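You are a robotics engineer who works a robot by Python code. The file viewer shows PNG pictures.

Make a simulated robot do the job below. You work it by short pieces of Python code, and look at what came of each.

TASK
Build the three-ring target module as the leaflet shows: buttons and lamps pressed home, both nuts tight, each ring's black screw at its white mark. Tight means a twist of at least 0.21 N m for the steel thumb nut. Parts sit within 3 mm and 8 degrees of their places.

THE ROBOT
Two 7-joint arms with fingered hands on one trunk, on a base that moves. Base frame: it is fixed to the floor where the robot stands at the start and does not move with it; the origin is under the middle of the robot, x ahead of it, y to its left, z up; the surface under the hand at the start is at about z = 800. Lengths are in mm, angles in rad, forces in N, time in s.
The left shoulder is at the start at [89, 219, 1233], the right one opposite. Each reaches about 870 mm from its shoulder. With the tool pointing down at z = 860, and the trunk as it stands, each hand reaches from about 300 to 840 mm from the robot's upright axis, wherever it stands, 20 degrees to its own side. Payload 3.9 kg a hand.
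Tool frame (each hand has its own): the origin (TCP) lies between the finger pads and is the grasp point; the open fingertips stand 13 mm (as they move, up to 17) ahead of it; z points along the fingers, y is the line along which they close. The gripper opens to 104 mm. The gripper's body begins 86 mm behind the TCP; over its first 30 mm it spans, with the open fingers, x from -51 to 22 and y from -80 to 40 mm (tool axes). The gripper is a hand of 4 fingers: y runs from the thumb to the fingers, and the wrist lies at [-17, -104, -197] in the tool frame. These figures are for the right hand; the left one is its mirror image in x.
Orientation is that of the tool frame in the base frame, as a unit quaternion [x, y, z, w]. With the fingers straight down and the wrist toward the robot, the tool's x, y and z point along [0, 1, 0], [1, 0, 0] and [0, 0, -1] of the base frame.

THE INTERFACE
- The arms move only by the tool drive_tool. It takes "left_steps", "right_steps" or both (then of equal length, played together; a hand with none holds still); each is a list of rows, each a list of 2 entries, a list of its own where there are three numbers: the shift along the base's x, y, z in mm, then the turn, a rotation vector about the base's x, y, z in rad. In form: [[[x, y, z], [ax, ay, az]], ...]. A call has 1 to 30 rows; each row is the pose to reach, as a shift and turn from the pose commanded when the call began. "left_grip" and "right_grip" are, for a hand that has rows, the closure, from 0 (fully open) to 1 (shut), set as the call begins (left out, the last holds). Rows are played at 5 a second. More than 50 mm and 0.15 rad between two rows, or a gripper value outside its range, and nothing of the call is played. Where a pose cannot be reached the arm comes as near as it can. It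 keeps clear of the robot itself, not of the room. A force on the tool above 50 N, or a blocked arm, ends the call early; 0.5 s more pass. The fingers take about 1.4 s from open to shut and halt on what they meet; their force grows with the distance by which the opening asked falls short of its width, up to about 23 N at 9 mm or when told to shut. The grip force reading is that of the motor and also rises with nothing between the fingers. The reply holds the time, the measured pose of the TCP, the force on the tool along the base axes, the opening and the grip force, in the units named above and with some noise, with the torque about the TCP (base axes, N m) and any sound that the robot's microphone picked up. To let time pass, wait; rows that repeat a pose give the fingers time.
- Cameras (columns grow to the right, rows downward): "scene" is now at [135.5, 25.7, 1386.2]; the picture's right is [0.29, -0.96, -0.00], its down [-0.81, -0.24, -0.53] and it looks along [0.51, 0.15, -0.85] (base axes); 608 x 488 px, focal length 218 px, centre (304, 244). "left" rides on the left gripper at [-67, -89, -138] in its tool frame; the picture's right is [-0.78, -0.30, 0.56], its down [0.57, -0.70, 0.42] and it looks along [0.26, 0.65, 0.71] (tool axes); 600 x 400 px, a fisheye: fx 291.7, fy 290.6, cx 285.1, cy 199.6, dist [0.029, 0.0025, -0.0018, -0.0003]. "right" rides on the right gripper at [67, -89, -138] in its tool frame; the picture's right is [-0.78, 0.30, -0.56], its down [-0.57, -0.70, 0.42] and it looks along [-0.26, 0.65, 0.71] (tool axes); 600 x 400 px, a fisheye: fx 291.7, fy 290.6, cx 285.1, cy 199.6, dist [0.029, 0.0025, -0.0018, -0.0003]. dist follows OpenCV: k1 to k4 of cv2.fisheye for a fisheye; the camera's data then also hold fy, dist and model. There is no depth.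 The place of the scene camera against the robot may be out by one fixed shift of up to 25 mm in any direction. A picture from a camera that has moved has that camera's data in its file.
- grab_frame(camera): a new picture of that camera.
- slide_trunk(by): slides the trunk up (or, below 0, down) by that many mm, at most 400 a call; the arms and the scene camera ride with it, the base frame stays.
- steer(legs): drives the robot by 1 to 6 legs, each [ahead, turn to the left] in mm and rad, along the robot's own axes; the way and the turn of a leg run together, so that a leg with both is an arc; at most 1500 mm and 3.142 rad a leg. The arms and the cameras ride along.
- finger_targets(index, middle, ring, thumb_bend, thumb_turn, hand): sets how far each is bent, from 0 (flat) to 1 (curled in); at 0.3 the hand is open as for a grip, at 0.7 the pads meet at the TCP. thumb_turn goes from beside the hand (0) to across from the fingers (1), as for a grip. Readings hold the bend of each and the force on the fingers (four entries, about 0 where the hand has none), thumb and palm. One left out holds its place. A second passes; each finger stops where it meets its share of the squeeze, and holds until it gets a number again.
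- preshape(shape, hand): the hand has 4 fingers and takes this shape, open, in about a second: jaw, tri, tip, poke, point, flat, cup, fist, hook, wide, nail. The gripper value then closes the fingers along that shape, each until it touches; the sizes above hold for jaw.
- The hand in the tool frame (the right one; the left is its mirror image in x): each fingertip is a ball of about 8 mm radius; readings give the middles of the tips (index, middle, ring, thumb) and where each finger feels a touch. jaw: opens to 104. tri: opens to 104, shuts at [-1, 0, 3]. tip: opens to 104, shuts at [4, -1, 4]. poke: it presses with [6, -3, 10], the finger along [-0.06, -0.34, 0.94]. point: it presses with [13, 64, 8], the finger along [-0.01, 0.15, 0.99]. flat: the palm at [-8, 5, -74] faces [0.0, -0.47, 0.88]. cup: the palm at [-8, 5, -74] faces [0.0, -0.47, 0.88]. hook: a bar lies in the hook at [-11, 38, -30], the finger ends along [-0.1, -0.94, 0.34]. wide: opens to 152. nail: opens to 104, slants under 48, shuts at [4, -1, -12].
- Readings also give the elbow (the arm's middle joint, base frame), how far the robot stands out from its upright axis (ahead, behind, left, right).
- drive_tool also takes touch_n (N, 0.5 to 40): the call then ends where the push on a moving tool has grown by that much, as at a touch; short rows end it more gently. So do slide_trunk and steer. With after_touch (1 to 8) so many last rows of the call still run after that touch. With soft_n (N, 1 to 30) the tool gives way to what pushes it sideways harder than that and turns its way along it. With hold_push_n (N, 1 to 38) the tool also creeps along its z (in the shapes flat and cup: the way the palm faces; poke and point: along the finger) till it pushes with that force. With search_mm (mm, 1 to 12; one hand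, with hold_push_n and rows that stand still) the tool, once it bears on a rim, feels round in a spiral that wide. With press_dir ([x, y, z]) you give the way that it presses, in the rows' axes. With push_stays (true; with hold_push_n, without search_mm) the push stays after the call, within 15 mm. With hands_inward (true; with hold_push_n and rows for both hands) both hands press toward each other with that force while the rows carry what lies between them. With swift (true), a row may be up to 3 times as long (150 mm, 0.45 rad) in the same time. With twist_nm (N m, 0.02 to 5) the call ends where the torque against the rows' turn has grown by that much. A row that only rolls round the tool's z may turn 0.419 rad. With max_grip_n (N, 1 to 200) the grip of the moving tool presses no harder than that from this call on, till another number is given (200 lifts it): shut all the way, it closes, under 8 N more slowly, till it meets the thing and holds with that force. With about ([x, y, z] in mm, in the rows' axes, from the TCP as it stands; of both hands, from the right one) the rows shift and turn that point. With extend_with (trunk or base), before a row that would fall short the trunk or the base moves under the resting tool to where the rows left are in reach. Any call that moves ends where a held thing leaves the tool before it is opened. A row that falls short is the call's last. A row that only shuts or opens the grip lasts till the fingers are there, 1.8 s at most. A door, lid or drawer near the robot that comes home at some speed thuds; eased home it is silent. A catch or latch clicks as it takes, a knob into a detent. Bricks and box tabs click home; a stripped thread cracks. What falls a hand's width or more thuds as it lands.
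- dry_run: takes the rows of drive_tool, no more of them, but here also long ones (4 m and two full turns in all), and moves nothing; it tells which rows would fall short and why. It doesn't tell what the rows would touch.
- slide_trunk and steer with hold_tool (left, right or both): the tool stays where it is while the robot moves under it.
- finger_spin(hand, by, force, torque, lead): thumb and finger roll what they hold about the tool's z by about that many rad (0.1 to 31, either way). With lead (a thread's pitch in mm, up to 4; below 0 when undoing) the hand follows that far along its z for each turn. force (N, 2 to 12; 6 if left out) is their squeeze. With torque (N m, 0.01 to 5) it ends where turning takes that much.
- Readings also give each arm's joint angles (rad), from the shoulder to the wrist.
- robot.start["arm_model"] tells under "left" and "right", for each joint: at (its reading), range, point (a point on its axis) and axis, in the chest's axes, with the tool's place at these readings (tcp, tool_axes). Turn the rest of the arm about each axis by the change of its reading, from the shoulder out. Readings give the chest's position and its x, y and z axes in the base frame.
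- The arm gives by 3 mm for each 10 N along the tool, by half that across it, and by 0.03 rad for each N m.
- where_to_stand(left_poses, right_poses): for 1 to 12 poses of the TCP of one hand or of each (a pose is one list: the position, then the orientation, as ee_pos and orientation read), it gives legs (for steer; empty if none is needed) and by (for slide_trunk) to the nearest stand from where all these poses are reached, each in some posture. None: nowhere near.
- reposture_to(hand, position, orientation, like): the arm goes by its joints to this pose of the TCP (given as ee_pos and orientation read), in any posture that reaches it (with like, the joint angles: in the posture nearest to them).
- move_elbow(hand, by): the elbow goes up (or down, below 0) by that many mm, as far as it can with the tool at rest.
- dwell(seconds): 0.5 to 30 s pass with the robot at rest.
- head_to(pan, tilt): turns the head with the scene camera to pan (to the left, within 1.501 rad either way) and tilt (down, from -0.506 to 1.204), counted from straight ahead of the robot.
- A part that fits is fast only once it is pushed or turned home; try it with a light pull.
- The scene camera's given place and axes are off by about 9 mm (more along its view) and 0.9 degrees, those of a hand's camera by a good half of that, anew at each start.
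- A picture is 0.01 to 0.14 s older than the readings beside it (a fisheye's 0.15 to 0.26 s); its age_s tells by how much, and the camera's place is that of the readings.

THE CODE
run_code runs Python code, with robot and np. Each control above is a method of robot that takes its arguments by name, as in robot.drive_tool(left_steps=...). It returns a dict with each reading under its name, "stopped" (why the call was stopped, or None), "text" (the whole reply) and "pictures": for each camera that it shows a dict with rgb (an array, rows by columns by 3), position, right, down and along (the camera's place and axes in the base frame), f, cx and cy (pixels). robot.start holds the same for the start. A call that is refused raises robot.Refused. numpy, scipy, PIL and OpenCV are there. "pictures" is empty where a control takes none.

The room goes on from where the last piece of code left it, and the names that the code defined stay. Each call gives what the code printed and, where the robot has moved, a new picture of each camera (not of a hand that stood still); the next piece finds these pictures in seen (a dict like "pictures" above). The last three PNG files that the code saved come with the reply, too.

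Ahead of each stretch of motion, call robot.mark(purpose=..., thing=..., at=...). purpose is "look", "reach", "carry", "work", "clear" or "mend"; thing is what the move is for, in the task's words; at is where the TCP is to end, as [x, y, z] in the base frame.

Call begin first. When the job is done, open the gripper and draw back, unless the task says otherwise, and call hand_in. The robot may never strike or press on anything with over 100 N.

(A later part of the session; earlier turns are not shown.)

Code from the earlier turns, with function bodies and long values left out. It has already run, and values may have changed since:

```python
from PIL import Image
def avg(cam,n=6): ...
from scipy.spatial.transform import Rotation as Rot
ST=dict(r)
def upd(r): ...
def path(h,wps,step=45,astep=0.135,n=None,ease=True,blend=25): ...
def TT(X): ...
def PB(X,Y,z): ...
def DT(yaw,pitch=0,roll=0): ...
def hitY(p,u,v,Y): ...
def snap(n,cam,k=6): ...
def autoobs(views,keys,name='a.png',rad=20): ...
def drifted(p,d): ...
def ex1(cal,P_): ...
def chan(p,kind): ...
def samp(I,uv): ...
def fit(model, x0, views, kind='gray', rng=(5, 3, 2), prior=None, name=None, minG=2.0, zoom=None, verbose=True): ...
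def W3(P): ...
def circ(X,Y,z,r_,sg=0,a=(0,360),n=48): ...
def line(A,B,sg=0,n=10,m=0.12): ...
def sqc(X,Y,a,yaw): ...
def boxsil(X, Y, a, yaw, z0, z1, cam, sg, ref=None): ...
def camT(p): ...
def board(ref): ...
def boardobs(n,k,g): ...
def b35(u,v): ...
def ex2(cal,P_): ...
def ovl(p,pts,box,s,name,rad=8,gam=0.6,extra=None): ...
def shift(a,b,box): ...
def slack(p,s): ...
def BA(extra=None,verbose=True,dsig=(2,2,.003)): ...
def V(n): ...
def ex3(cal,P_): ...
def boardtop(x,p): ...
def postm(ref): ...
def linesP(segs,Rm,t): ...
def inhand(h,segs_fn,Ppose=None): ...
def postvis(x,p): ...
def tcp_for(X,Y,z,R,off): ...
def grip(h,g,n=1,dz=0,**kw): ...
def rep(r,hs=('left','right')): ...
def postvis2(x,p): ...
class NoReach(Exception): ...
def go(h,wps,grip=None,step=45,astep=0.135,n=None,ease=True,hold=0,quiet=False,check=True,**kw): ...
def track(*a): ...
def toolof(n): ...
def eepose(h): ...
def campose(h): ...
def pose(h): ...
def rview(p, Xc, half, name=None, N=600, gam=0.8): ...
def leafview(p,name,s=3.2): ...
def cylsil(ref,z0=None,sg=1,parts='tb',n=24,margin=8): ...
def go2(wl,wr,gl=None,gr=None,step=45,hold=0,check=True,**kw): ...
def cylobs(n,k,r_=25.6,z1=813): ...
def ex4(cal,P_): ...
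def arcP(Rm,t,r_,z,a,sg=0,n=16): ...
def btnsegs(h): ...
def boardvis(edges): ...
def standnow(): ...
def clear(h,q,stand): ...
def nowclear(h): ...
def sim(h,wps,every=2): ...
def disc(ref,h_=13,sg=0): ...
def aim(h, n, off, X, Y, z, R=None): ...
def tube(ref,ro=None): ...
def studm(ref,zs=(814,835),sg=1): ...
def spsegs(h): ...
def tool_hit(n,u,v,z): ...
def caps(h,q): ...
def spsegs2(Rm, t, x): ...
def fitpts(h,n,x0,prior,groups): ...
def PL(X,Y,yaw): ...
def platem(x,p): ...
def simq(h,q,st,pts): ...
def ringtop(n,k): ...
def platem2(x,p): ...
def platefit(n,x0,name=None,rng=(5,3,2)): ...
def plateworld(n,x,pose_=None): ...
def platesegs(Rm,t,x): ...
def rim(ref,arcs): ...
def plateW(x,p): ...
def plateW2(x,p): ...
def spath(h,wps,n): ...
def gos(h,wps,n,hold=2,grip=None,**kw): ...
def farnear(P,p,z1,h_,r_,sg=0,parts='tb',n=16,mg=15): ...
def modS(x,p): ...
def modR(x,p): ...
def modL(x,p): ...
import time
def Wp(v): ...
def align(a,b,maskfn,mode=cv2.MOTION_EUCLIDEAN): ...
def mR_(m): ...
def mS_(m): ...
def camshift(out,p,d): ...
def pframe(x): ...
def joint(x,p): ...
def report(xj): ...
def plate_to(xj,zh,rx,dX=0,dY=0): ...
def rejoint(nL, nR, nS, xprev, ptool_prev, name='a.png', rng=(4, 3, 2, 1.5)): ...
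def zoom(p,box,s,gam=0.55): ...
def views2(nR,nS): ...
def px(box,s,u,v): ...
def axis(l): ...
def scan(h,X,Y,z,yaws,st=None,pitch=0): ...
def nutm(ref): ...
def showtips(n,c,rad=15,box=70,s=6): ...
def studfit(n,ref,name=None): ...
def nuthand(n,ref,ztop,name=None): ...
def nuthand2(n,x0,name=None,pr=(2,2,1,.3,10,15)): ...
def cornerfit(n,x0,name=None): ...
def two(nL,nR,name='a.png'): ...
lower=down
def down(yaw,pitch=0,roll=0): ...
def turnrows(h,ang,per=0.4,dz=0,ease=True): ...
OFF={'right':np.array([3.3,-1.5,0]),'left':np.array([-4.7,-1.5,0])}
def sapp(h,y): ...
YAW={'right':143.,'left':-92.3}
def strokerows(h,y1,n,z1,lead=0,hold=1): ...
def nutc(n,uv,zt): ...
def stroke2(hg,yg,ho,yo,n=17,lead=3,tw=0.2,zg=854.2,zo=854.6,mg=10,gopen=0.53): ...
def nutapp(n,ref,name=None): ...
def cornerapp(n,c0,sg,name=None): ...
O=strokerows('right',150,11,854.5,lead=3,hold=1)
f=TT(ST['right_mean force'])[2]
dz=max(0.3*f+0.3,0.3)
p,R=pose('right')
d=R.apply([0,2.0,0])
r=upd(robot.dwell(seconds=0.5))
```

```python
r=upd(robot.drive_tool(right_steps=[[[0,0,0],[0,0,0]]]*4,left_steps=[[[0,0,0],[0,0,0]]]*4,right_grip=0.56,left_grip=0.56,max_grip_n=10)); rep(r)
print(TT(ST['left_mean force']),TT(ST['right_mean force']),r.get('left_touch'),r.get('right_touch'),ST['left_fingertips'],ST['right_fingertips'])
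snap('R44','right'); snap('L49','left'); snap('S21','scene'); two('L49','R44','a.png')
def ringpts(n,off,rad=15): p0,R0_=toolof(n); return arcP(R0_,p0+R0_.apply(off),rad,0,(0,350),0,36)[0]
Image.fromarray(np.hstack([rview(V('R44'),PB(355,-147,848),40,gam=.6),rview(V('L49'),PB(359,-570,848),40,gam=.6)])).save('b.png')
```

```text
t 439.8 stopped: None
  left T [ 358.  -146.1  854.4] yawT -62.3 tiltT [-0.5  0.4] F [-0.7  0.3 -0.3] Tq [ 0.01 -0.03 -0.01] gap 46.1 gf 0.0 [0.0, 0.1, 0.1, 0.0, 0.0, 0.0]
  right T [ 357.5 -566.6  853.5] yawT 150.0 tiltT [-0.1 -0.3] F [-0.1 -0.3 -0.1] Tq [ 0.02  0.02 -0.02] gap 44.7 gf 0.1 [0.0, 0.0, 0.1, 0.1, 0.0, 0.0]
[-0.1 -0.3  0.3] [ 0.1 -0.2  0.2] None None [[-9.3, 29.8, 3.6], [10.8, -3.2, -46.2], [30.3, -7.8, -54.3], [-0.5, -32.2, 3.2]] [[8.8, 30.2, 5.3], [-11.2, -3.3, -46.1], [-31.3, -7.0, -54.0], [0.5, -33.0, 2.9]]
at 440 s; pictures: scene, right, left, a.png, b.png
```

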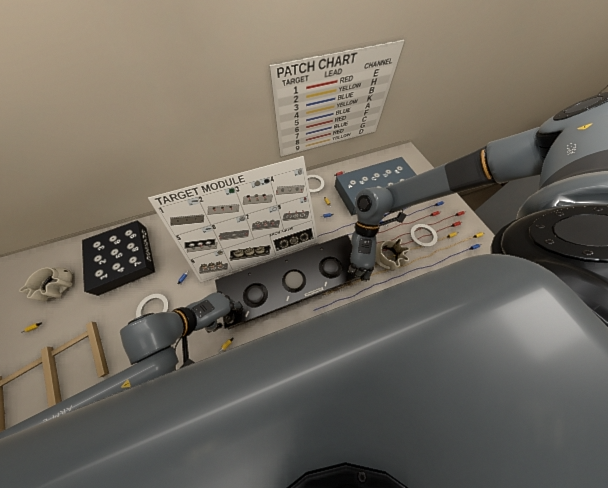

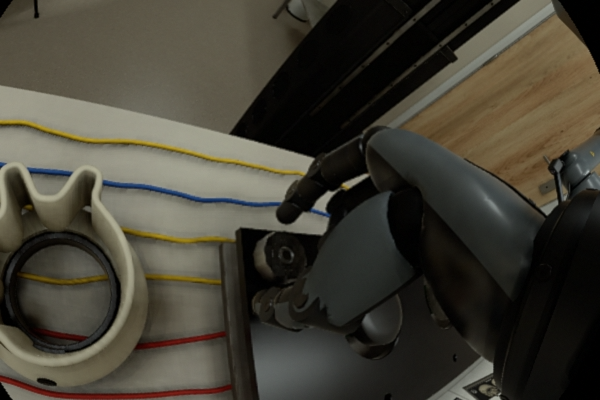

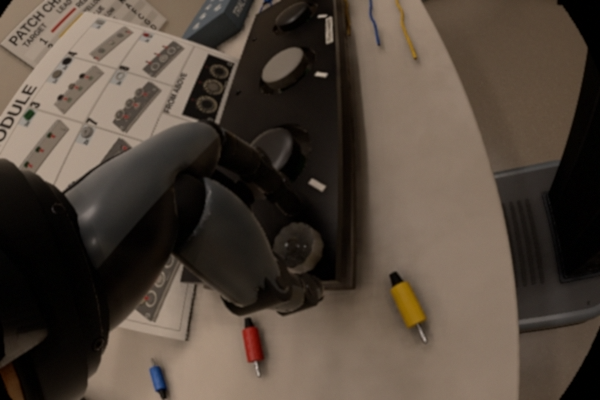

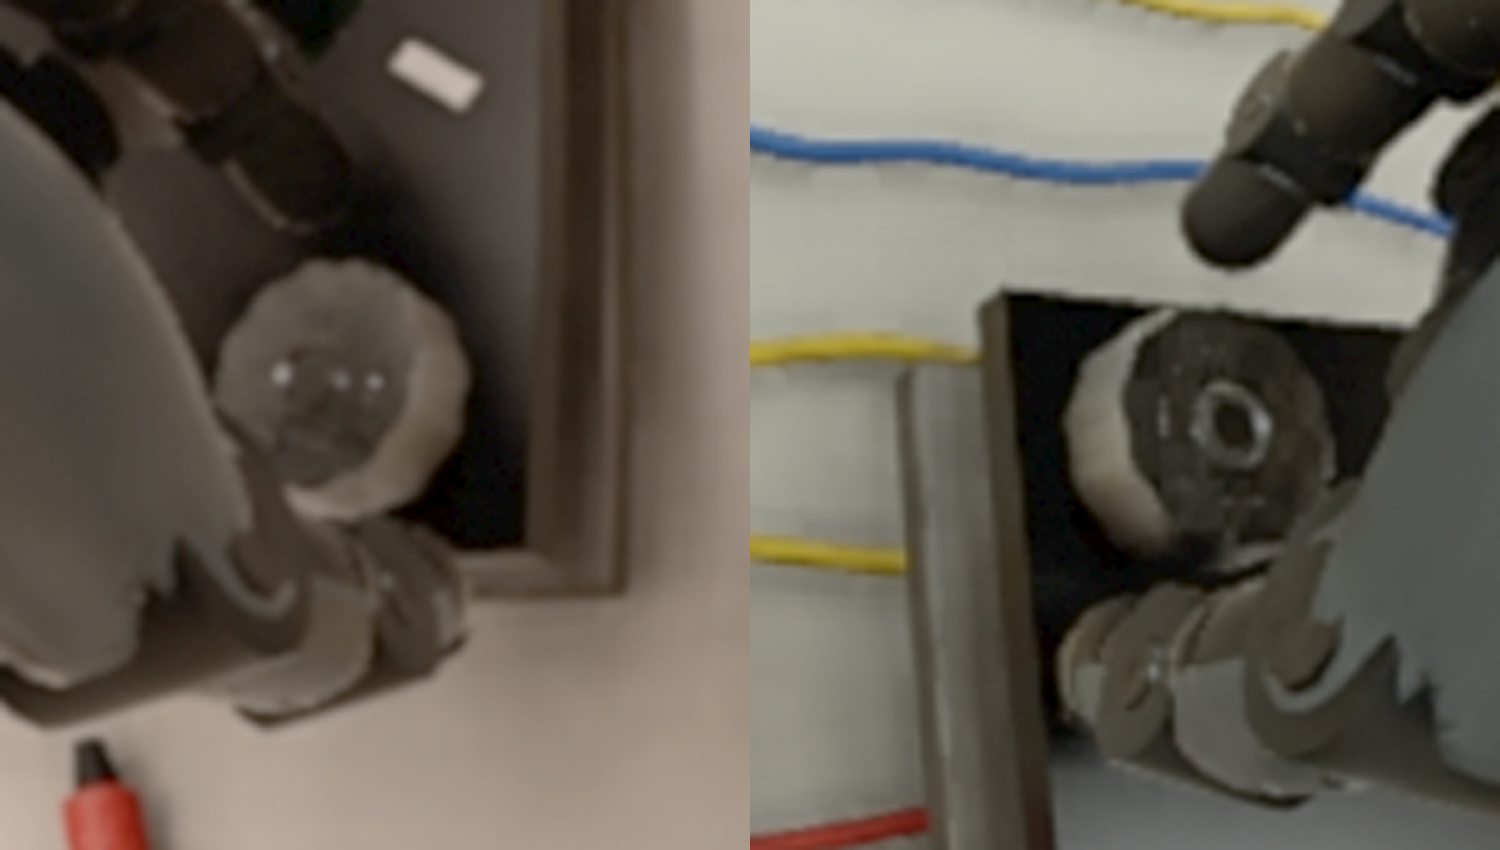

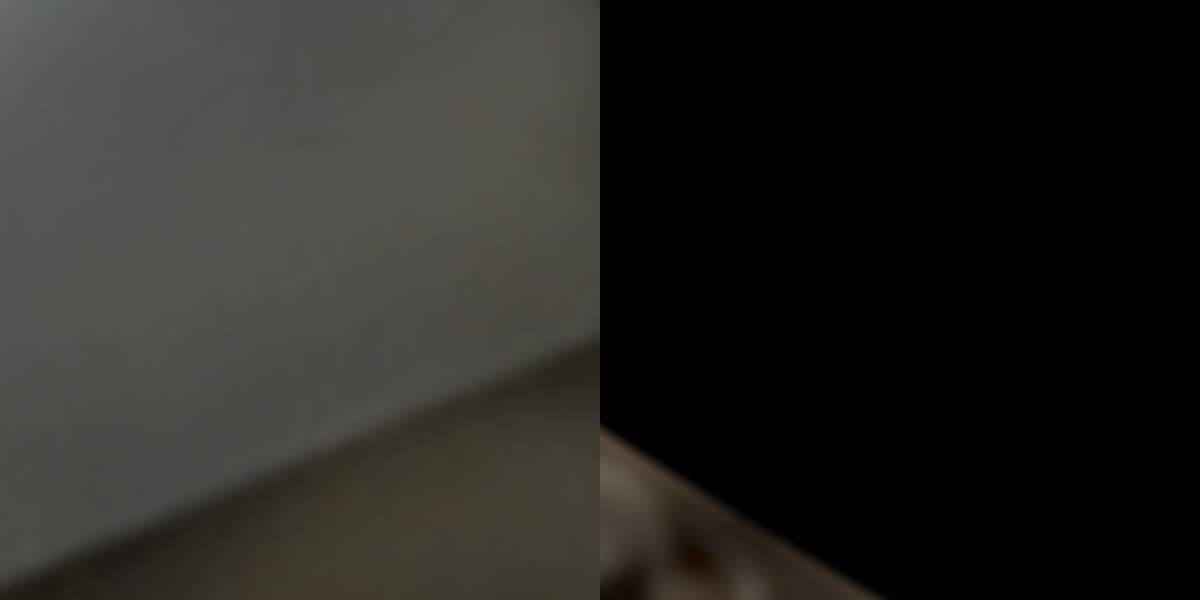

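```python
print(nutc('L49',(230+320/5-.4,170+379/5-.4),0.2),nutc('R44',(190+(1231-750)/5-.4,170+425/5-.4),-0.6))
oL,sLw=nutc('L49',(230+320/5-.4,170+379/5-.4),0.2); oR,sRw=nutc('R44',(190+(1231-750)/5-.4,170+425/5-.4),-0.6)
def DTt(y,tl): return DT(y)*Rot.from_euler('x',-tl,degrees=True)
print((DTt(0,2.5).apply([0,-22,0])).round(2))
pL,RL=pose('left'); pR,RR=pose('right')
nutL=pL+RL.apply(oL); nutR=pR+RR.apply(oR)+PB(*(sapp('right',112)-sapp('right',150)),0)
print(TT(nutL),TT(nutR))
Rl=DTt(-66,2.5); Rr=DTt(112,2.5)
tl=nutL-Rl.apply([-4.5,-1.5,0]); tl[2]=852.6; tr=nutR-Rr.apply([3.6,-1.5,0]); tr[2]=852.6
mid=nutR-DT(125).apply([3.6,-1.5,0]); mid[2]=854.5
robot.mark(purpose='work',thing='thumb nuts',at=tl.round().tolist())
go2([(tl,Rl)],[(mid,DT(125)),(tr,Rr)],hold=2); print(TT(ST['left_mean force']),TT(ST['right_mean force']))
snap('R45','right'); snap('L50','left')
Image.fromarray(np.hstack([ovl(V('L50'),[],np.array([245,190,345,310]),7,None,extra=[ringpts('L50',[-4.5,-1.5,-1.5])]),ovl(V('R45'),[],np.array([230,200,330,320]),7,None,extra=[ringpts('R45',[3.6,-1.5,-1.5])])])).save('c.png')
```

```text
(array([-3.8, -3.6,  0.2]), array([ 353. , -145.9,  853.9])) (array([ 1.3, -1.9, -0.6]), array([ 359.3, -569.4,  853.8]))
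[-21.15  -5.97  -0.96]
[ 352.9 -144.7  854.3] [ 359.  -569.4  854.1]
t 441.9 stopped: None
  left T [ 358.9 -144.   852. ] yawT -65.7 tiltT [ 1.2 -2.4] F [0.1 0.1 0.7] Tq [-0.02  0.05 -0.05] gap 46.1 gf 0.2 [0.0, 0.1, 0.0, 0.1, 0.0, 0.1]
  right T [ 363.7 -564.   851.9] yawT 112.0 tiltT [-0.8  2.3] F [ 0.1 -1.5  4.6] Tq [-0.01  0.01 -0.01] gap 45.3 gf 0.0 [0.1, 0.0, 0.1, 0.1, 0.1, 0.0]
[ 0.3 -0.2 -0.5] [ 0.2 -0.5  2.5]
at 442 s; pictures: scene, right, left, c.png
```

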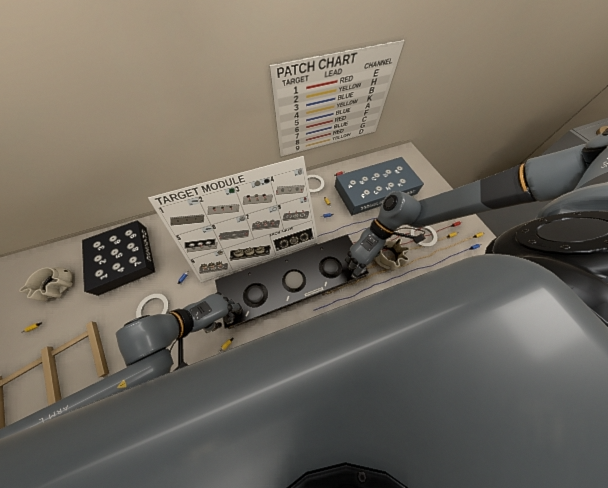

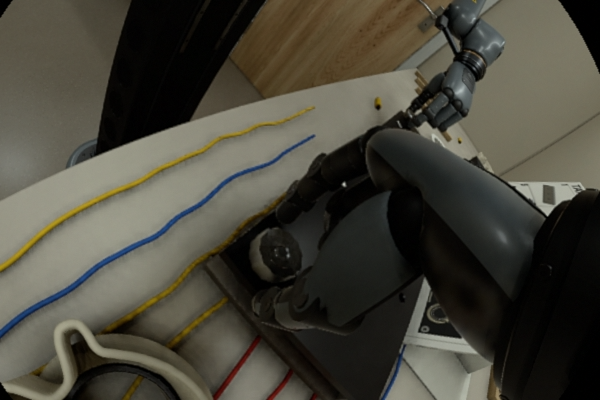

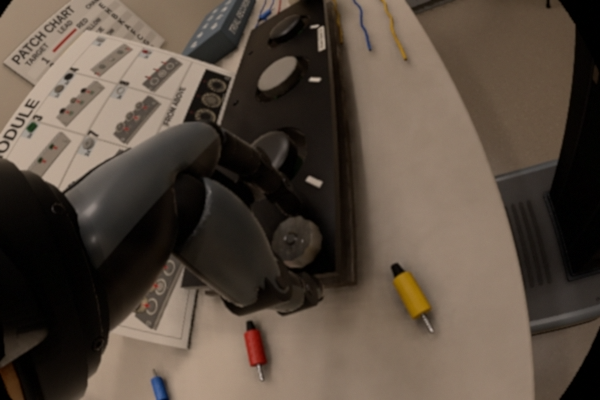

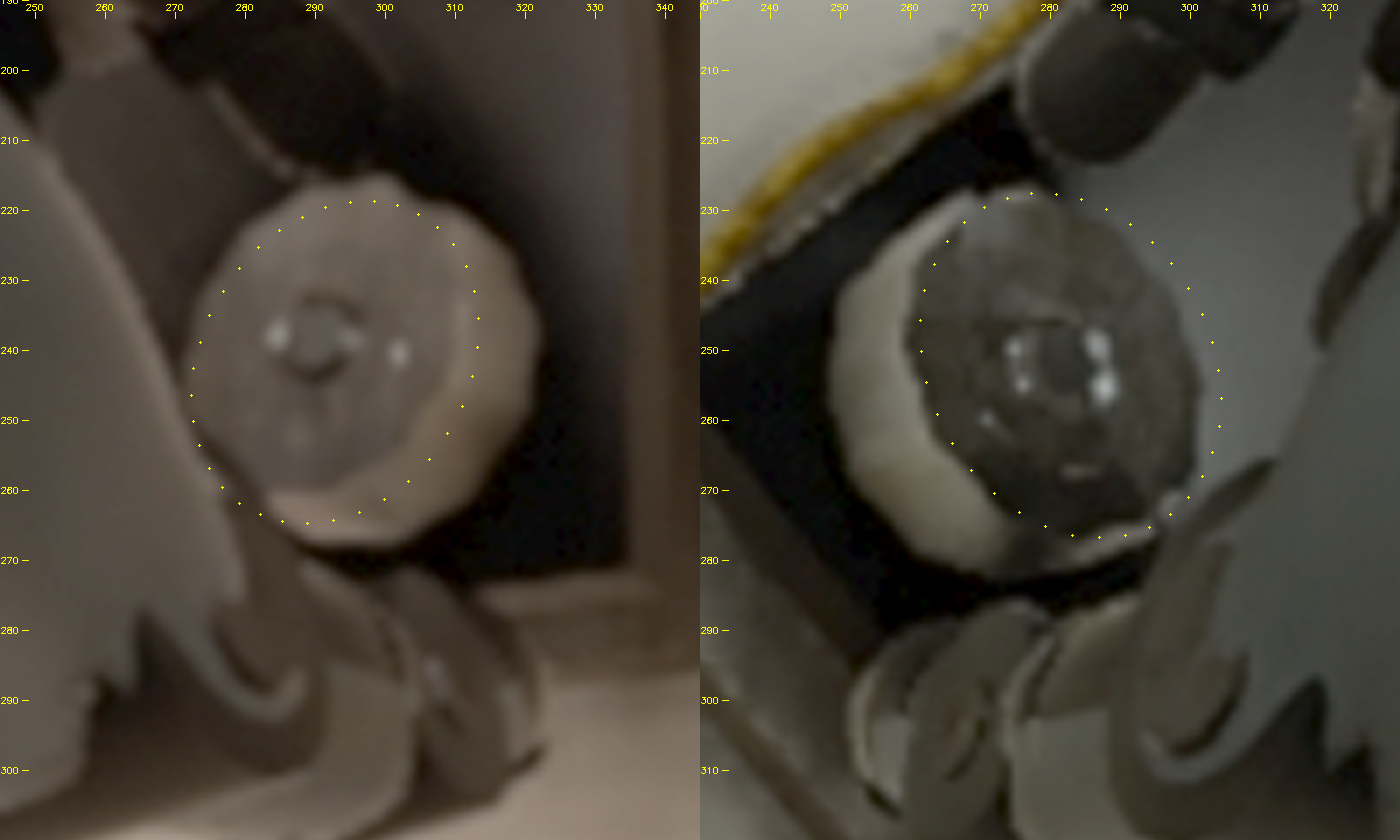

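```python
pL,RL=pose('left'); pR,RR=pose('right')
dl=RL.apply([0,2.3,0]); dl[2]=0; dr=RR.apply([0.9,0.6,0]); dr[2]=0.9
r=upd(robot.drive_tool(right_steps=[[dr.round(2).tolist(),[0,0,0]]]*6,left_steps=[[dl.round(2).tolist(),[0,0,0]]]*6,right_grip=1,left_grip=1,max_grip_n=9)); rep(r)
print(TT(ST['left_mean force']),TT(ST['right_mean force']),r.get('left_touch'),r.get('right_touch'),ST['left_fingertips'],ST['right_fingertips'])
snap('R46','right'); snap('L51','left')
Image.fromarray(np.hstack([ovl(V('L51'),[],np.array([245,190,345,310]),7,None,extra=[ringpts('L51',[-4.5,-1.5,-1.5])]),ovl(V('R46'),[],np.array([230,200,330,320]),7,None,extra=[ringpts('R46',[3.6,-1.5,-1.5])])])).save('d.png')
```

```text
t 443.5 stopped: None
  left T [ 358.8 -146.2  852.7] yawT -65.6 tiltT [ 1.  -2.4] F [-3.4 -0.8  9. ] Tq [0.02 0.49 0.04] gap 18.9 gf 8.6 [0.1, 0.0, 0.1, 0.0, 0.1, 0.0]
  right T [ 360.1 -563.6  853.7] yawT 112.0 tiltT [-0.8  2.1] F [-2.7 -2.8 16.8] Tq [-0.14  0.1  -0.07] gap 21.6 gf 9.1 [0.1, 0.0, 0.0, 0.1, 0.1, 0.0]
[-0.8 -0.4  2. ] [0.8 0.6 3.5] None None [[-8.8, 16.3, 4.7], [10.8, -3.2, -46.2], [30.3, -7.8, -54.3], [2.0, -20.4, 3.3]] [[8.2, 13.6, 3.5], [-11.3, -4.4, -49.0], [-30.2, -7.2, -56.0], [-0.7, -23.8, 1.8]]
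at 443 s; pictures: scene, right, left, d.png
```

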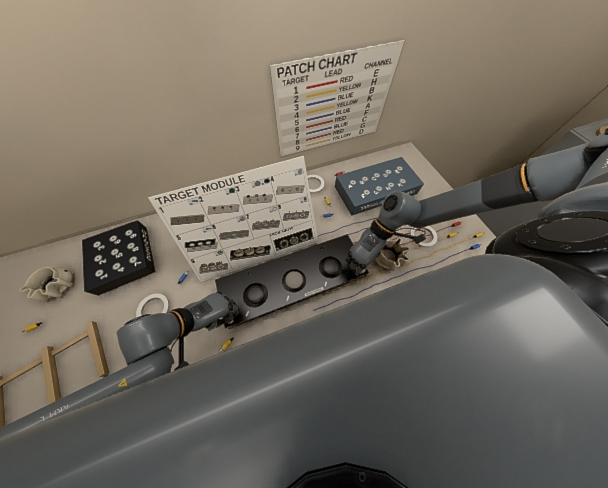

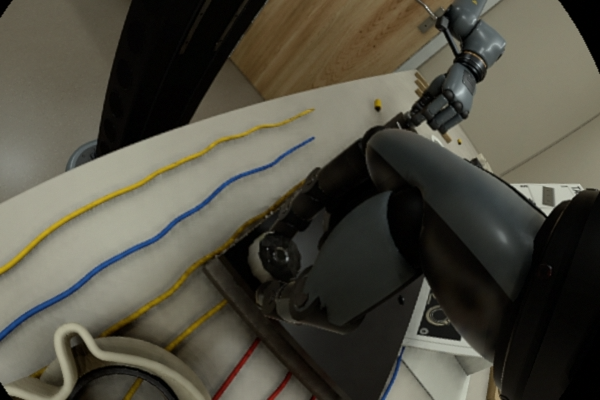

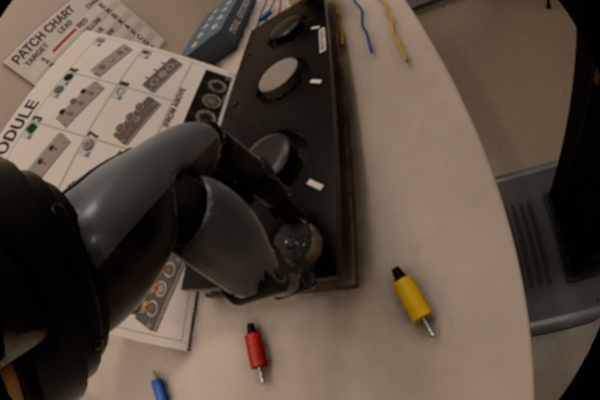

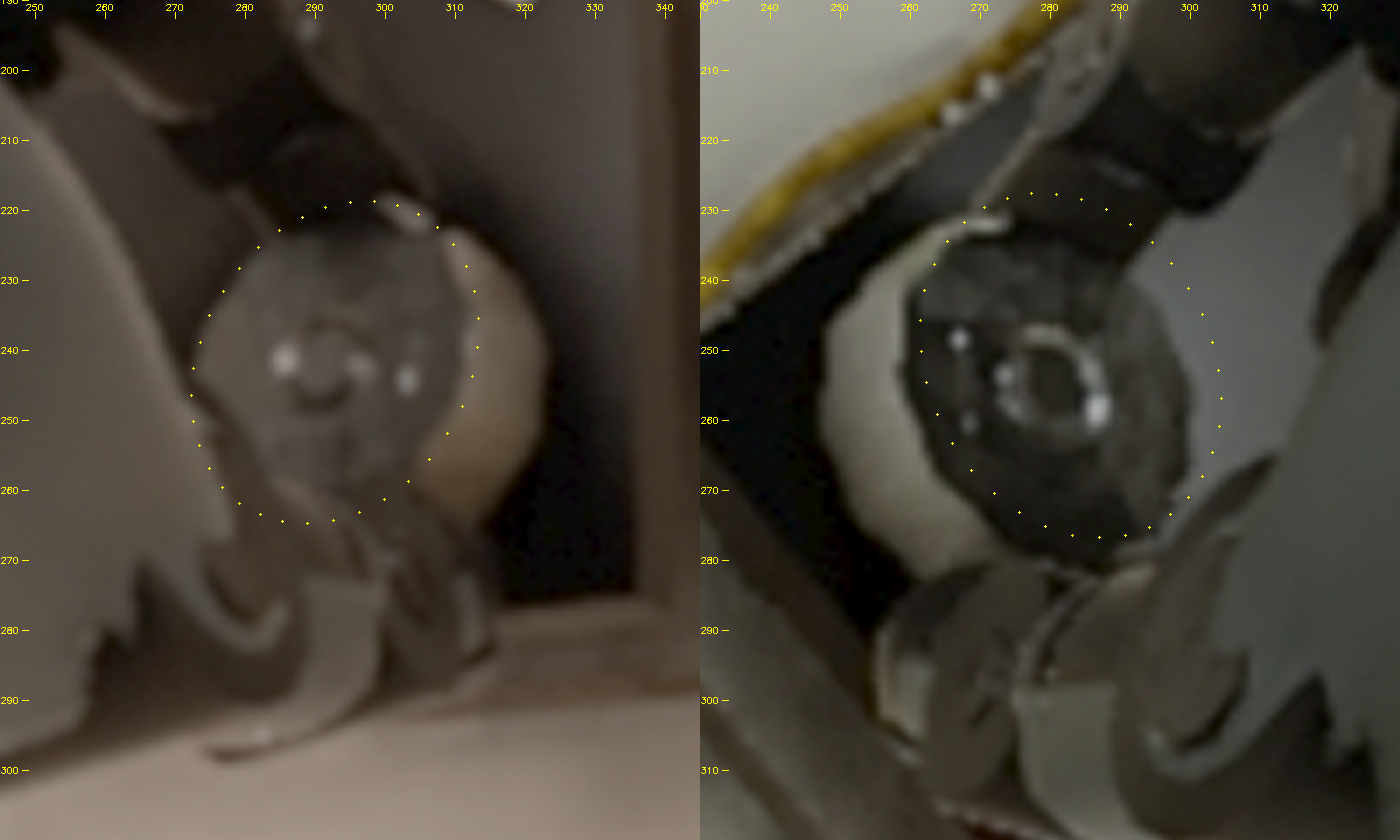

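```python
r=upd(robot.drive_tool(right_steps=[[[0,0,1],[0,0,0]]]*4,right_grip=0.56)); rep(r)
for i in range(3):
    r=upd(robot.dwell(seconds=0.5)); rep(r,('left',)); print('   mean',TT(ST['left_mean force']),r.get('left_touch'),ST['left_fingertips'][0],ST['left_fingertips'][3],ST['left_bend'])
fr=[robot.grab_frame(camera='left') for _ in range(4)]
print([f.get('t') for f in fr],[f.get('left_finger forces') for f in fr])
Image.fromarray(np.hstack([zoom(f['pictures']['left'],(255,195,345,305),5,.6) for f in fr])).save('e.png')
```

```text
t 444.8 stopped: None
  left T [ 357.8 -147.5  853.6] yawT -65.5 tiltT [ 0.7 -2.5] F [-1.  -3.4  4.9] Tq [0.12 0.08 0.06] gap 15.7 gf 8.9 [7.5, 0.0, 0.0, 0.0, 9.8, 0.0]
  right T [ 360.7 -564.5  852.7] yawT 112.1 tiltT [-0.5  2.5] F [0.3 0.1 0.1] Tq [ 0.03 -0.01  0.02] gap 46.7 gf 0.2 [0.1, 0.0, 0.0, 0.0, 0.1, 0.0]
t 445.3 stopped: None
  left T [ 357.8 -147.5  853.5] yawT -65.6 tiltT [ 0.8 -2.4] F [-0.6 -2.6  3. ] Tq [ 0.37 -0.12  0.01] gap 15.6 gf 8.4 [7.6, 0.1, 0.0, 0.0, 8.8, 0.0]
   mean [-2.8 -3.2  5.1] [[-6.2, 11.2, 4.3], None, None, [3.2, -17.5, 2.6]] [-8.3, 13.0, 4.2] [3.5, -21.3, 3.1] [0.65, 1.0, 1.0, 0.61, 1.0]
t 445.8 stopped: None
  left T [ 357.6 -147.7  853.6] yawT -65.6 tiltT [ 0.7 -2.5] F [-1.4 -3.1  3.1] Tq [ 0.41 -0.07  0.05] gap 15.6 gf 9.0 [7.5, 0.1, 0.0, 0.0, 9.3, 0.0]
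   mean [-3.1 -3.6  4.8] [[-6.8, 11.3, 4.3], None, None, [2.3, -17.5, 3.1]] [-8.3, 13.0, 4.2] [3.5, -21.3, 3.1] [0.65, 1.0, 1.0, 0.61, 1.0]
t 446.3 stopped: None
  left T [ 357.7 -147.6  853.6] yawT -65.6 tiltT [ 0.7 -2.4] F [-1.6 -3.   3.2] Tq [ 0.26 -0.    0.06] gap 15.6 gf 8.9 [7.6, 0.1, 0.0, 0.0, 9.6, 0.0]
   mean [-3.  -3.4  5.2] [[-7.0, 10.7, 4.5], None, None, [3.3, -17.9, 2.7]] [-8.3, 13.0, 4.2] [3.5, -21.3, 3.1] [0.65, 1.0, 1.0, 0.61, 1.0]
[None, None, None, None] [None, None, None, None]
at 446 s; pictures: scene, right, left, e.png
```

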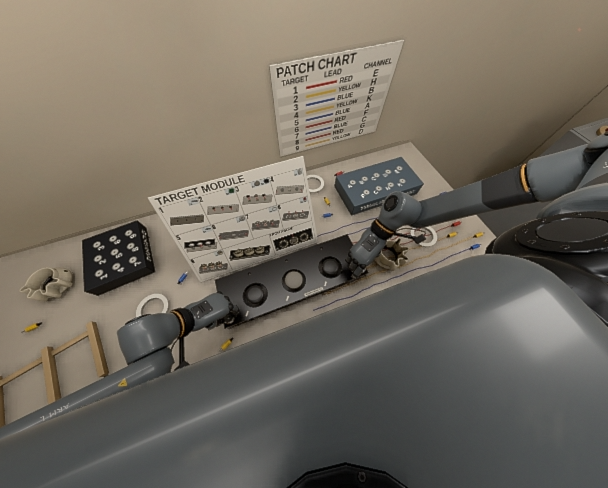

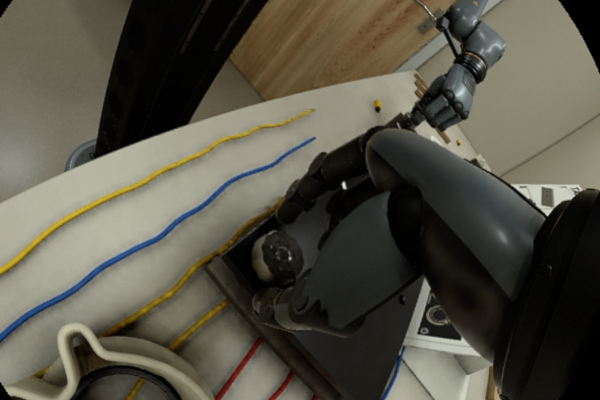

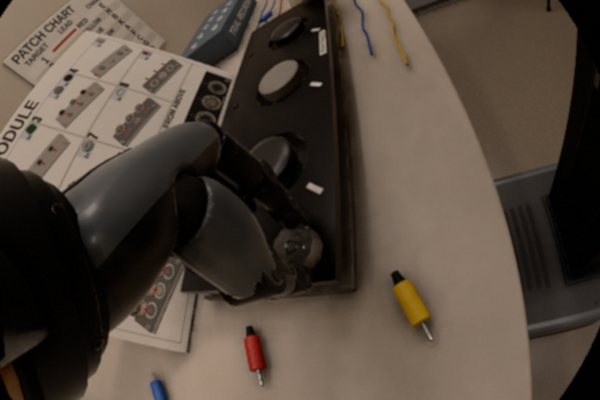

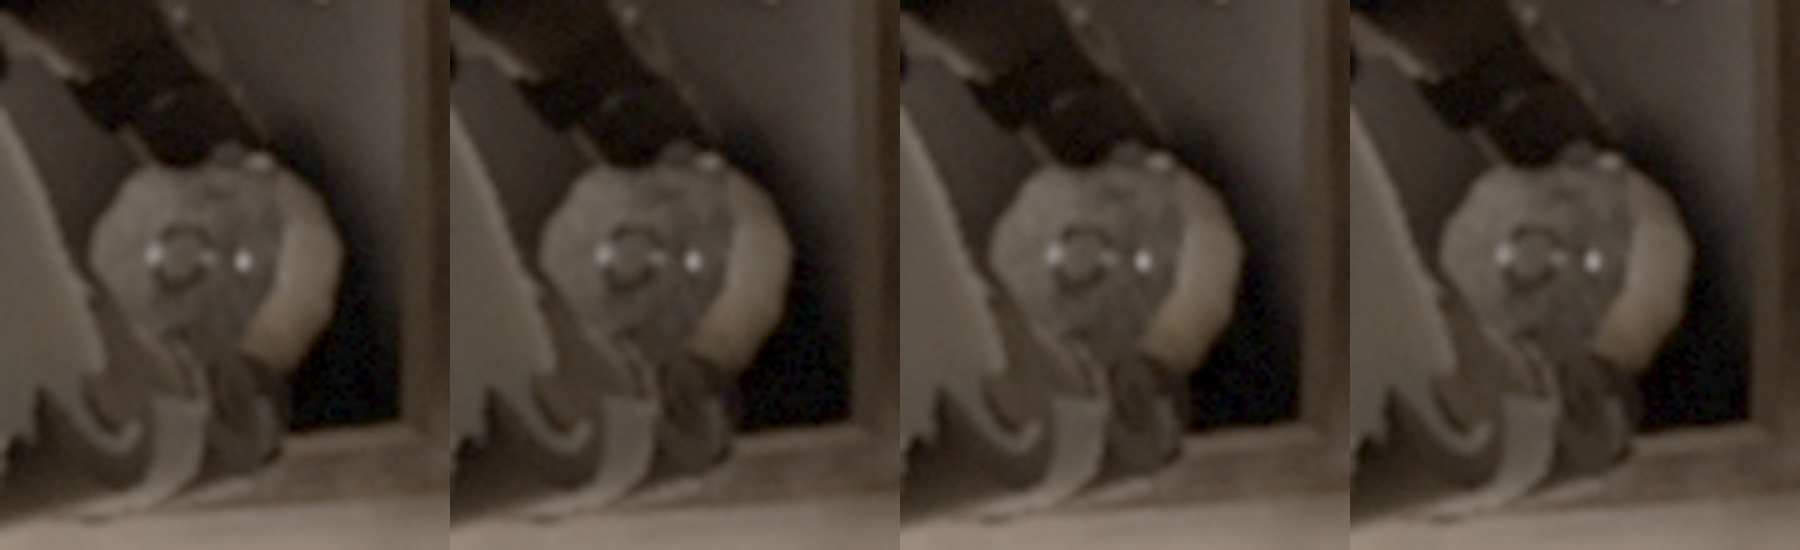

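```python
def twist(h,ang,n,tw,off,shift=(0,0,0),hold=1,**kw):
    p,R=pose(h); c=R.apply(off); rows=[]
    for k in np.arange(1,n+1)/n:
        D=Rot.from_rotvec([0,0,-np.radians(ang)*k]); rows.append([(c-D.apply(c)+np.array(shift)*min(1,3*k)).round(2).tolist(),D.as_rotvec().round(5).tolist()])
    t0=time.time(); s0=ST['t']; r=upd(robot.drive_tool(**{h+'_steps':rows+[rows[-1]]*hold},twist_nm=tw,**kw)); rep(r,(h,)); print('  wall %.1f s for %.1f'%(time.time()-t0,r['t']-s0),r.get(h+'_touch'),ST[h+'_fingertips'][0],ST[h+'_fingertips'][3]); return r
A=avg('left',4)
r=twist('left',20,8,0.3,[-3,-3.5,0],hold=2); print(TT(ST['left_mean force']))
B=avg('left',4)
Image.fromarray(np.hstack([zoom(q,(255,195,345,305),7,.6) for q in(A,B)])).save('f.png')
```

```text
t 448.4 stopped: None
  left T [ 359.  -147.6  851.9] yawT -85.7 tiltT [ 0.  -2.5] F [-0.8 -1.2  0.8] Tq [ 0.13 -0.08  0.04] gap 14.9 gf 8.6 [9.9, 0.0, 0.0, 0.0, 9.9, 0.0]
  wall 10.6 s for 2.1 [[-8.9, 12.9, 4.7], None, None, [2.3, -16.3, 4.0]] [-8.0, 14.9, 4.7] [2.8, -18.6, 2.7]
[-1.9 -0.4  3.2]
at 448 s; pictures: scene, left, f.png
```

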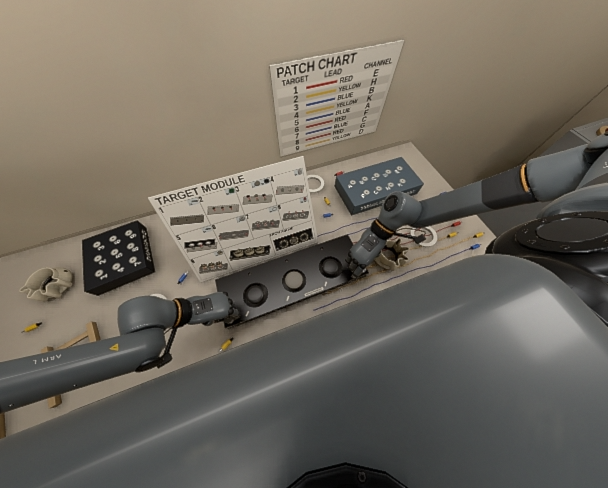

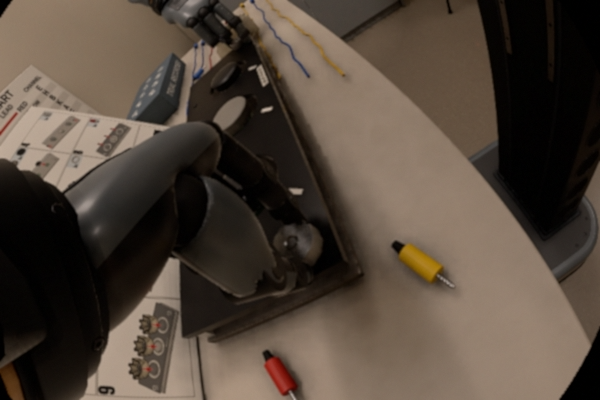

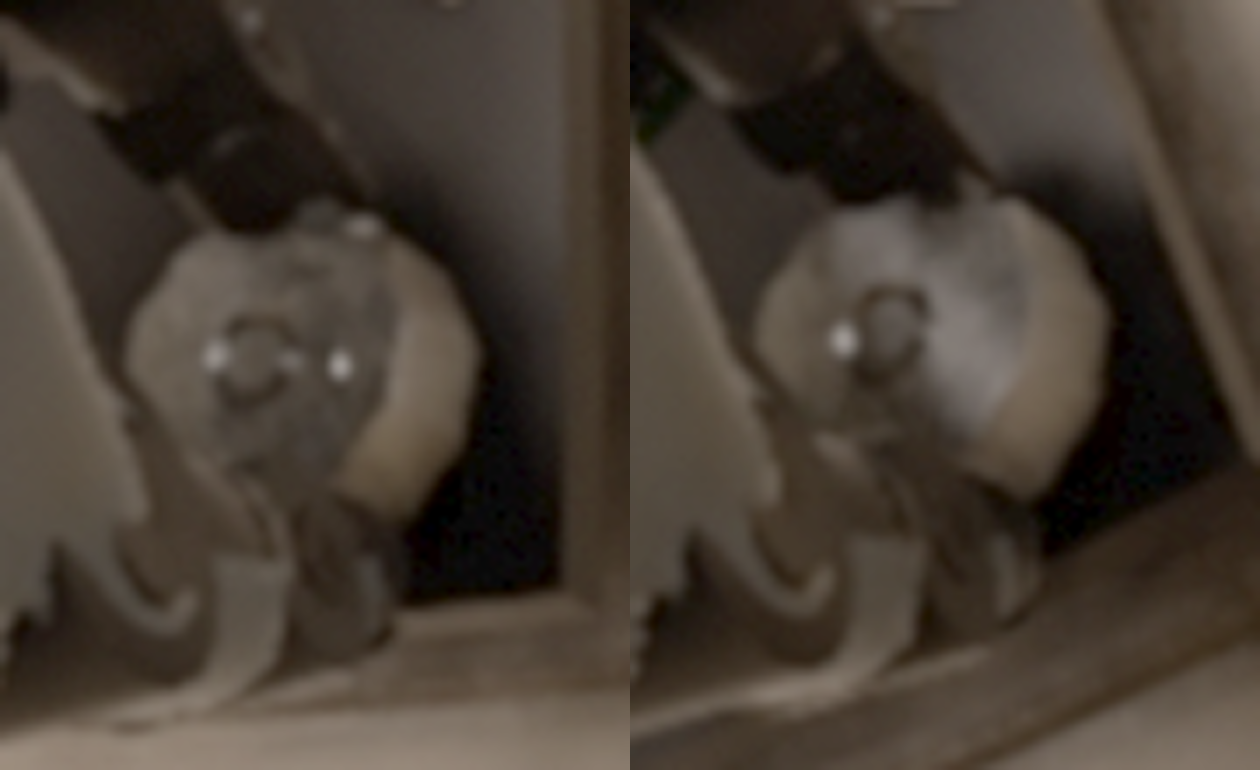

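```python
r=twist('left',35,8,0.3,[-3,-2.5,0],shift=PB(-0.4,0,1.2),hold=3); print(TT(ST['left_mean force']))
B=avg('left',4); C=avg('right',4)
Image.fromarray(np.hstack([zoom(B,(255,195,345,305),7,.6),zoom(C,(385,85,445,158),10.55,.6)[:770]])).save('g.png')
```

```text
t 451.1 stopped: None
  left T [ 356.7 -148.5  852.9] yawT -120.5 tiltT [-1.3 -2.2] F [-2.  -1.5  0.8] Tq [-0.    0.02  0.  ] gap 16.3 gf 9.5 [10.7, 0.0, 0.0, 0.0, 9.2, 0.1]
  wall 12.0 s for 2.7 [[-7.9, 12.9, 3.2], None, None, [1.2, -15.8, 3.6]] [-8.0, 14.2, 4.1] [2.8, -18.6, 2.7]
[-1.   0.1  2.5]
at 451 s; pictures: scene, left, g.png
```

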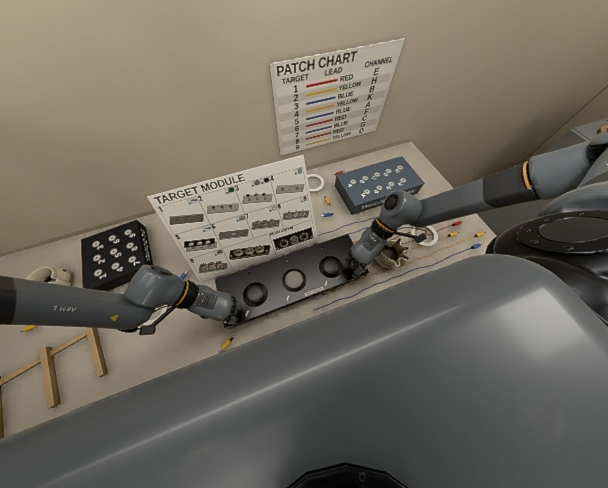

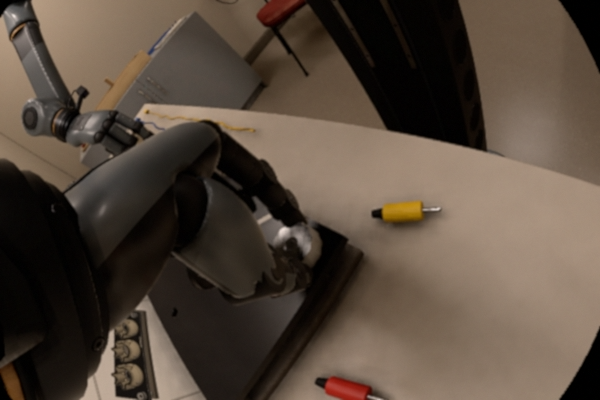

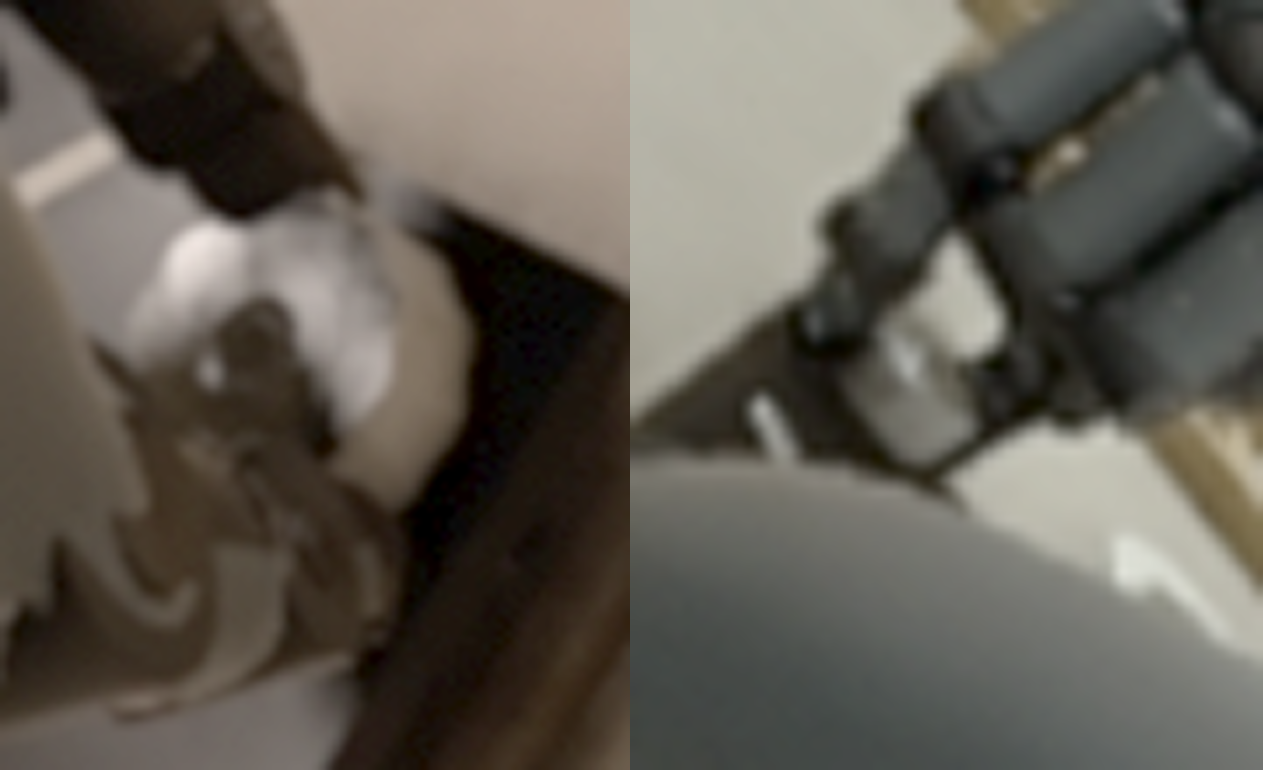

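```python
pL,RL=pose('left'); nutL=pL+RL.apply([-3,-2.5,0])
wl=[]
for y in(-100,-80,-60):
    Rl=DTt(y,2.0); tl=nutL-Rl.apply([-4.0,-1.5,0]); tl[2]=853.4; wl.append((tl,Rl))
rows=path('left',wl,n=8,ease=False); rows=[[[0,0,0],[0,0,0]]]*3+rows
r=upd(robot.drive_tool(left_steps=rows,left_grip=0.56)); rep(r,('left',))
snap('R47','right'); print(nutc('R47',(281.5,255),-1))
pR,RR=pose('right'); dr=RR.apply([0.5,-0.8,0]); dr[2]=0.6
r=upd(robot.drive_tool(right_steps=[[dr.round(2).tolist(),[0,0,0]]]*6,right_grip=1,max_grip_n=8)); rep(r,('right',))
print(TT(ST['right_mean force']),r.get('right_touch'),ST['right_fingertips'])
snap('R48','right'); snap('L52','left')
Image.fromarray(np.hstack([ovl(V('L52'),[],np.array([245,190,345,310]),6,None,extra=[ringpts('L52',[-4.5,-1.5,-1])])]+[ovl(V(n),[],np.array([230,200,330,320]),6,None,extra=[ringpts(n,[3.6,-1.5,-1])]) for n in('R47','R48')])).save('h.png')
```

```text
t 454.8 stopped: None
  left T [ 359.1 -143.7  853.1] yawT -60.2 tiltT [ 0.9 -2. ] F [ 0.6 -0.5  0.2] Tq [-0.    0.03  0.  ] gap 44.2 gf 0.0 [0.1, 0.0, 0.0, 0.0, 0.1, 0.1]
(array([ 4., -4., -1.]), array([ 359.8, -569.3,  853.8]))
t 456.5 stopped: None
  right T [ 361.8 -564.8  855. ] yawT 112.1 tiltT [-0.7  2.5] F [-1.8 -0.3  4.2] Tq [-0.07  0.11  0.  ] gap 25.9 gf 3.3 [0.2, 0.0, 0.0, 0.0, 0.8, 0.1]
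[-0.4  0.2  0.3] [None, None, None, [0.7, -17.3, 2.4]] [[8.2, 16.0, 3.5], [-10.6, -3.3, -49.1], [-29.7, -6.6, -56.2], [-0.2, -21.6, 3.1]]
at 456 s; pictures: scene, right, left, h.png
```

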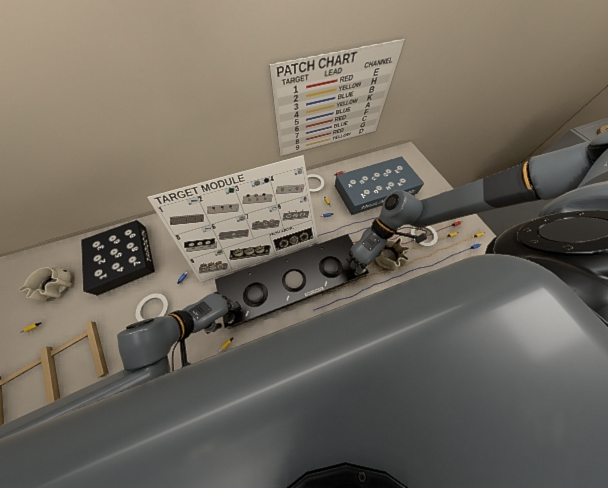

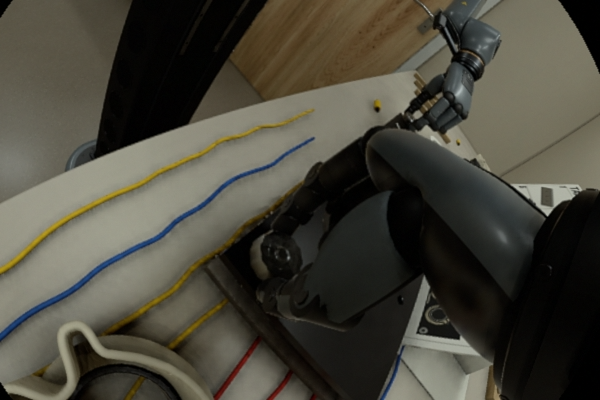

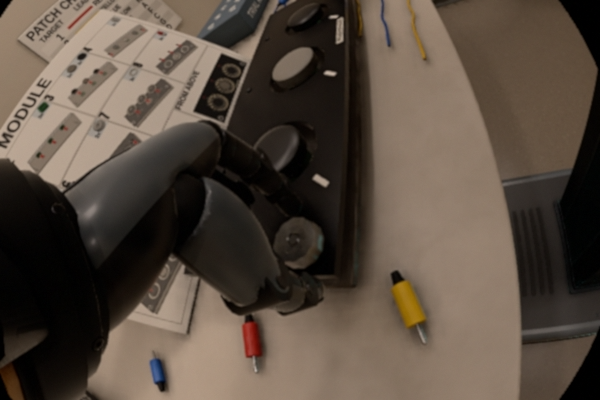

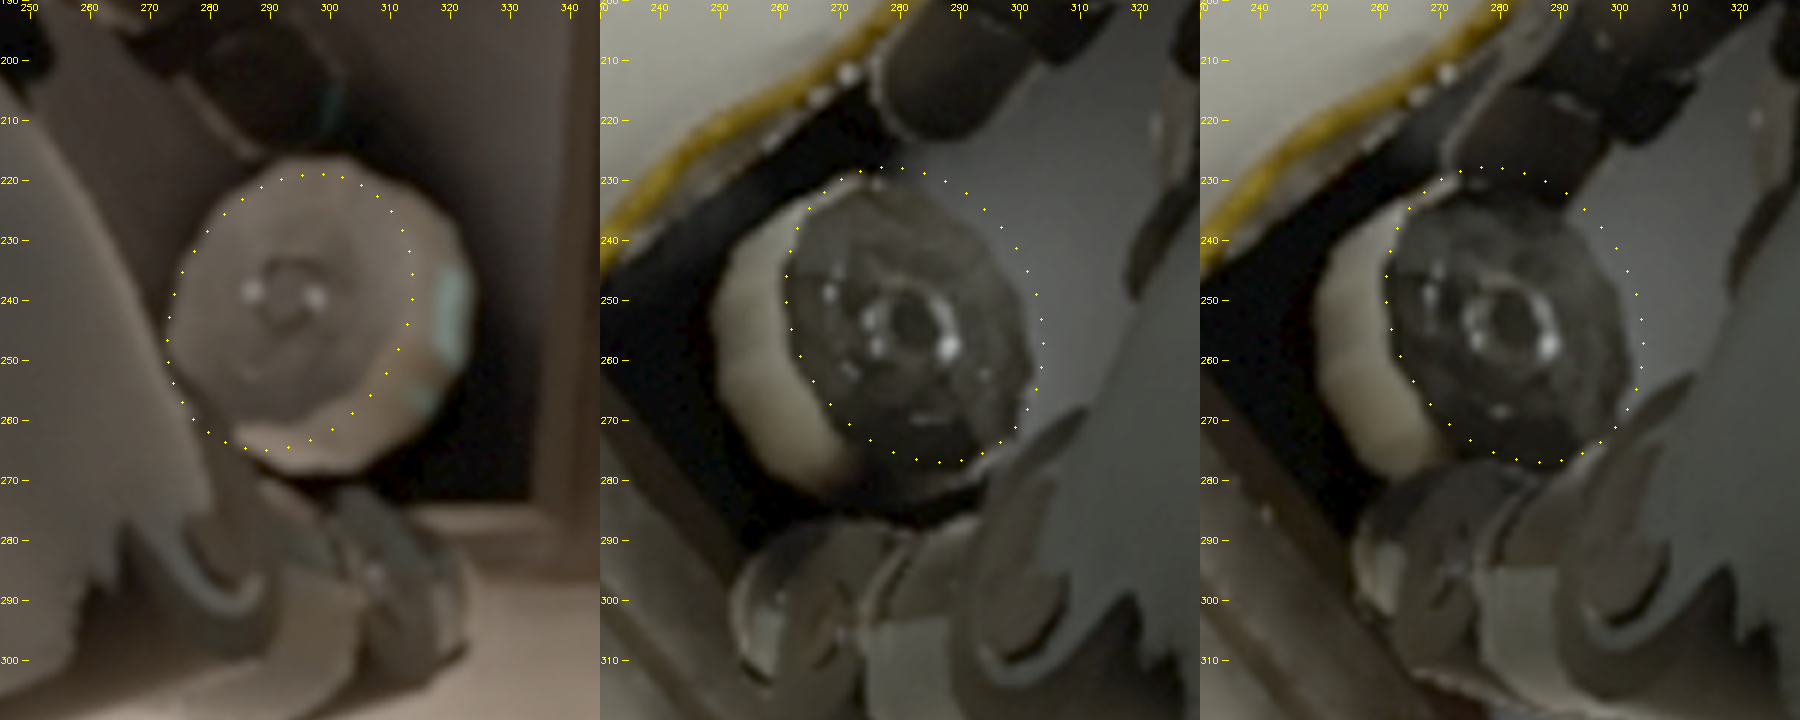

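```python
r=twist('right',15,5,0.3,[3.6,-2.2,0],hold=3,right_grip=1,max_grip_n=10); print(TT(ST['right_mean force']))
B=avg('right',4); ims=[zoom(V('R48'),(230,200,330,320),6,.6),zoom(B,(230,200,330,320),6,.6)]
if not r['stopped'] and abs(ST['right_torque'][2])<0.2:
    r=twist('right',30,7,0.3,[3.6,-2.2,0],hold=2); print(TT(ST['right_mean force'])); ims.append(zoom(avg('right',4),(230,200,330,320),6,.6))
Image.fromarray(np.hstack(ims)).save('a.png')
```

```text
t 458.6 stopped: None
  right T [ 360.9 -566.4  853.9] yawT 97.2 tiltT [-0.5  2.2] F [-5.2 -2.1  4.3] Tq [-0.31  0.29 -0.05] gap 16.7 gf 9.6 [0.0, 0.1, 0.0, 0.0, 0.1, 0.0]
  wall 6.8 s for 2.1 None [8.2, 13.7, 4.1] [-2.5, -19.8, 1.9]
[-3.6 -1.1  3. ]
t 460.5 stopped: None
  right T [ 365.3 -568.7  854.1] yawT 67.1 tiltT [1.6 2.3] F [4.8 0.4 0.2] Tq [ 0.02 -0.05 -0.01] gap 13.9 gf 9.8 [10.2, 0.0, 0.0, 0.0, 9.7, 0.0]
  wall 6.9 s for 1.9 [[8.6, 12.3, 4.0], None, None, [-3.2, -16.7, 3.0]] [8.4, 12.9, 4.4] [-5.0, -18.5, 3.2]
[5.3 0.1 0.1]
at 461 s; pictures: scene, right, a.png
```

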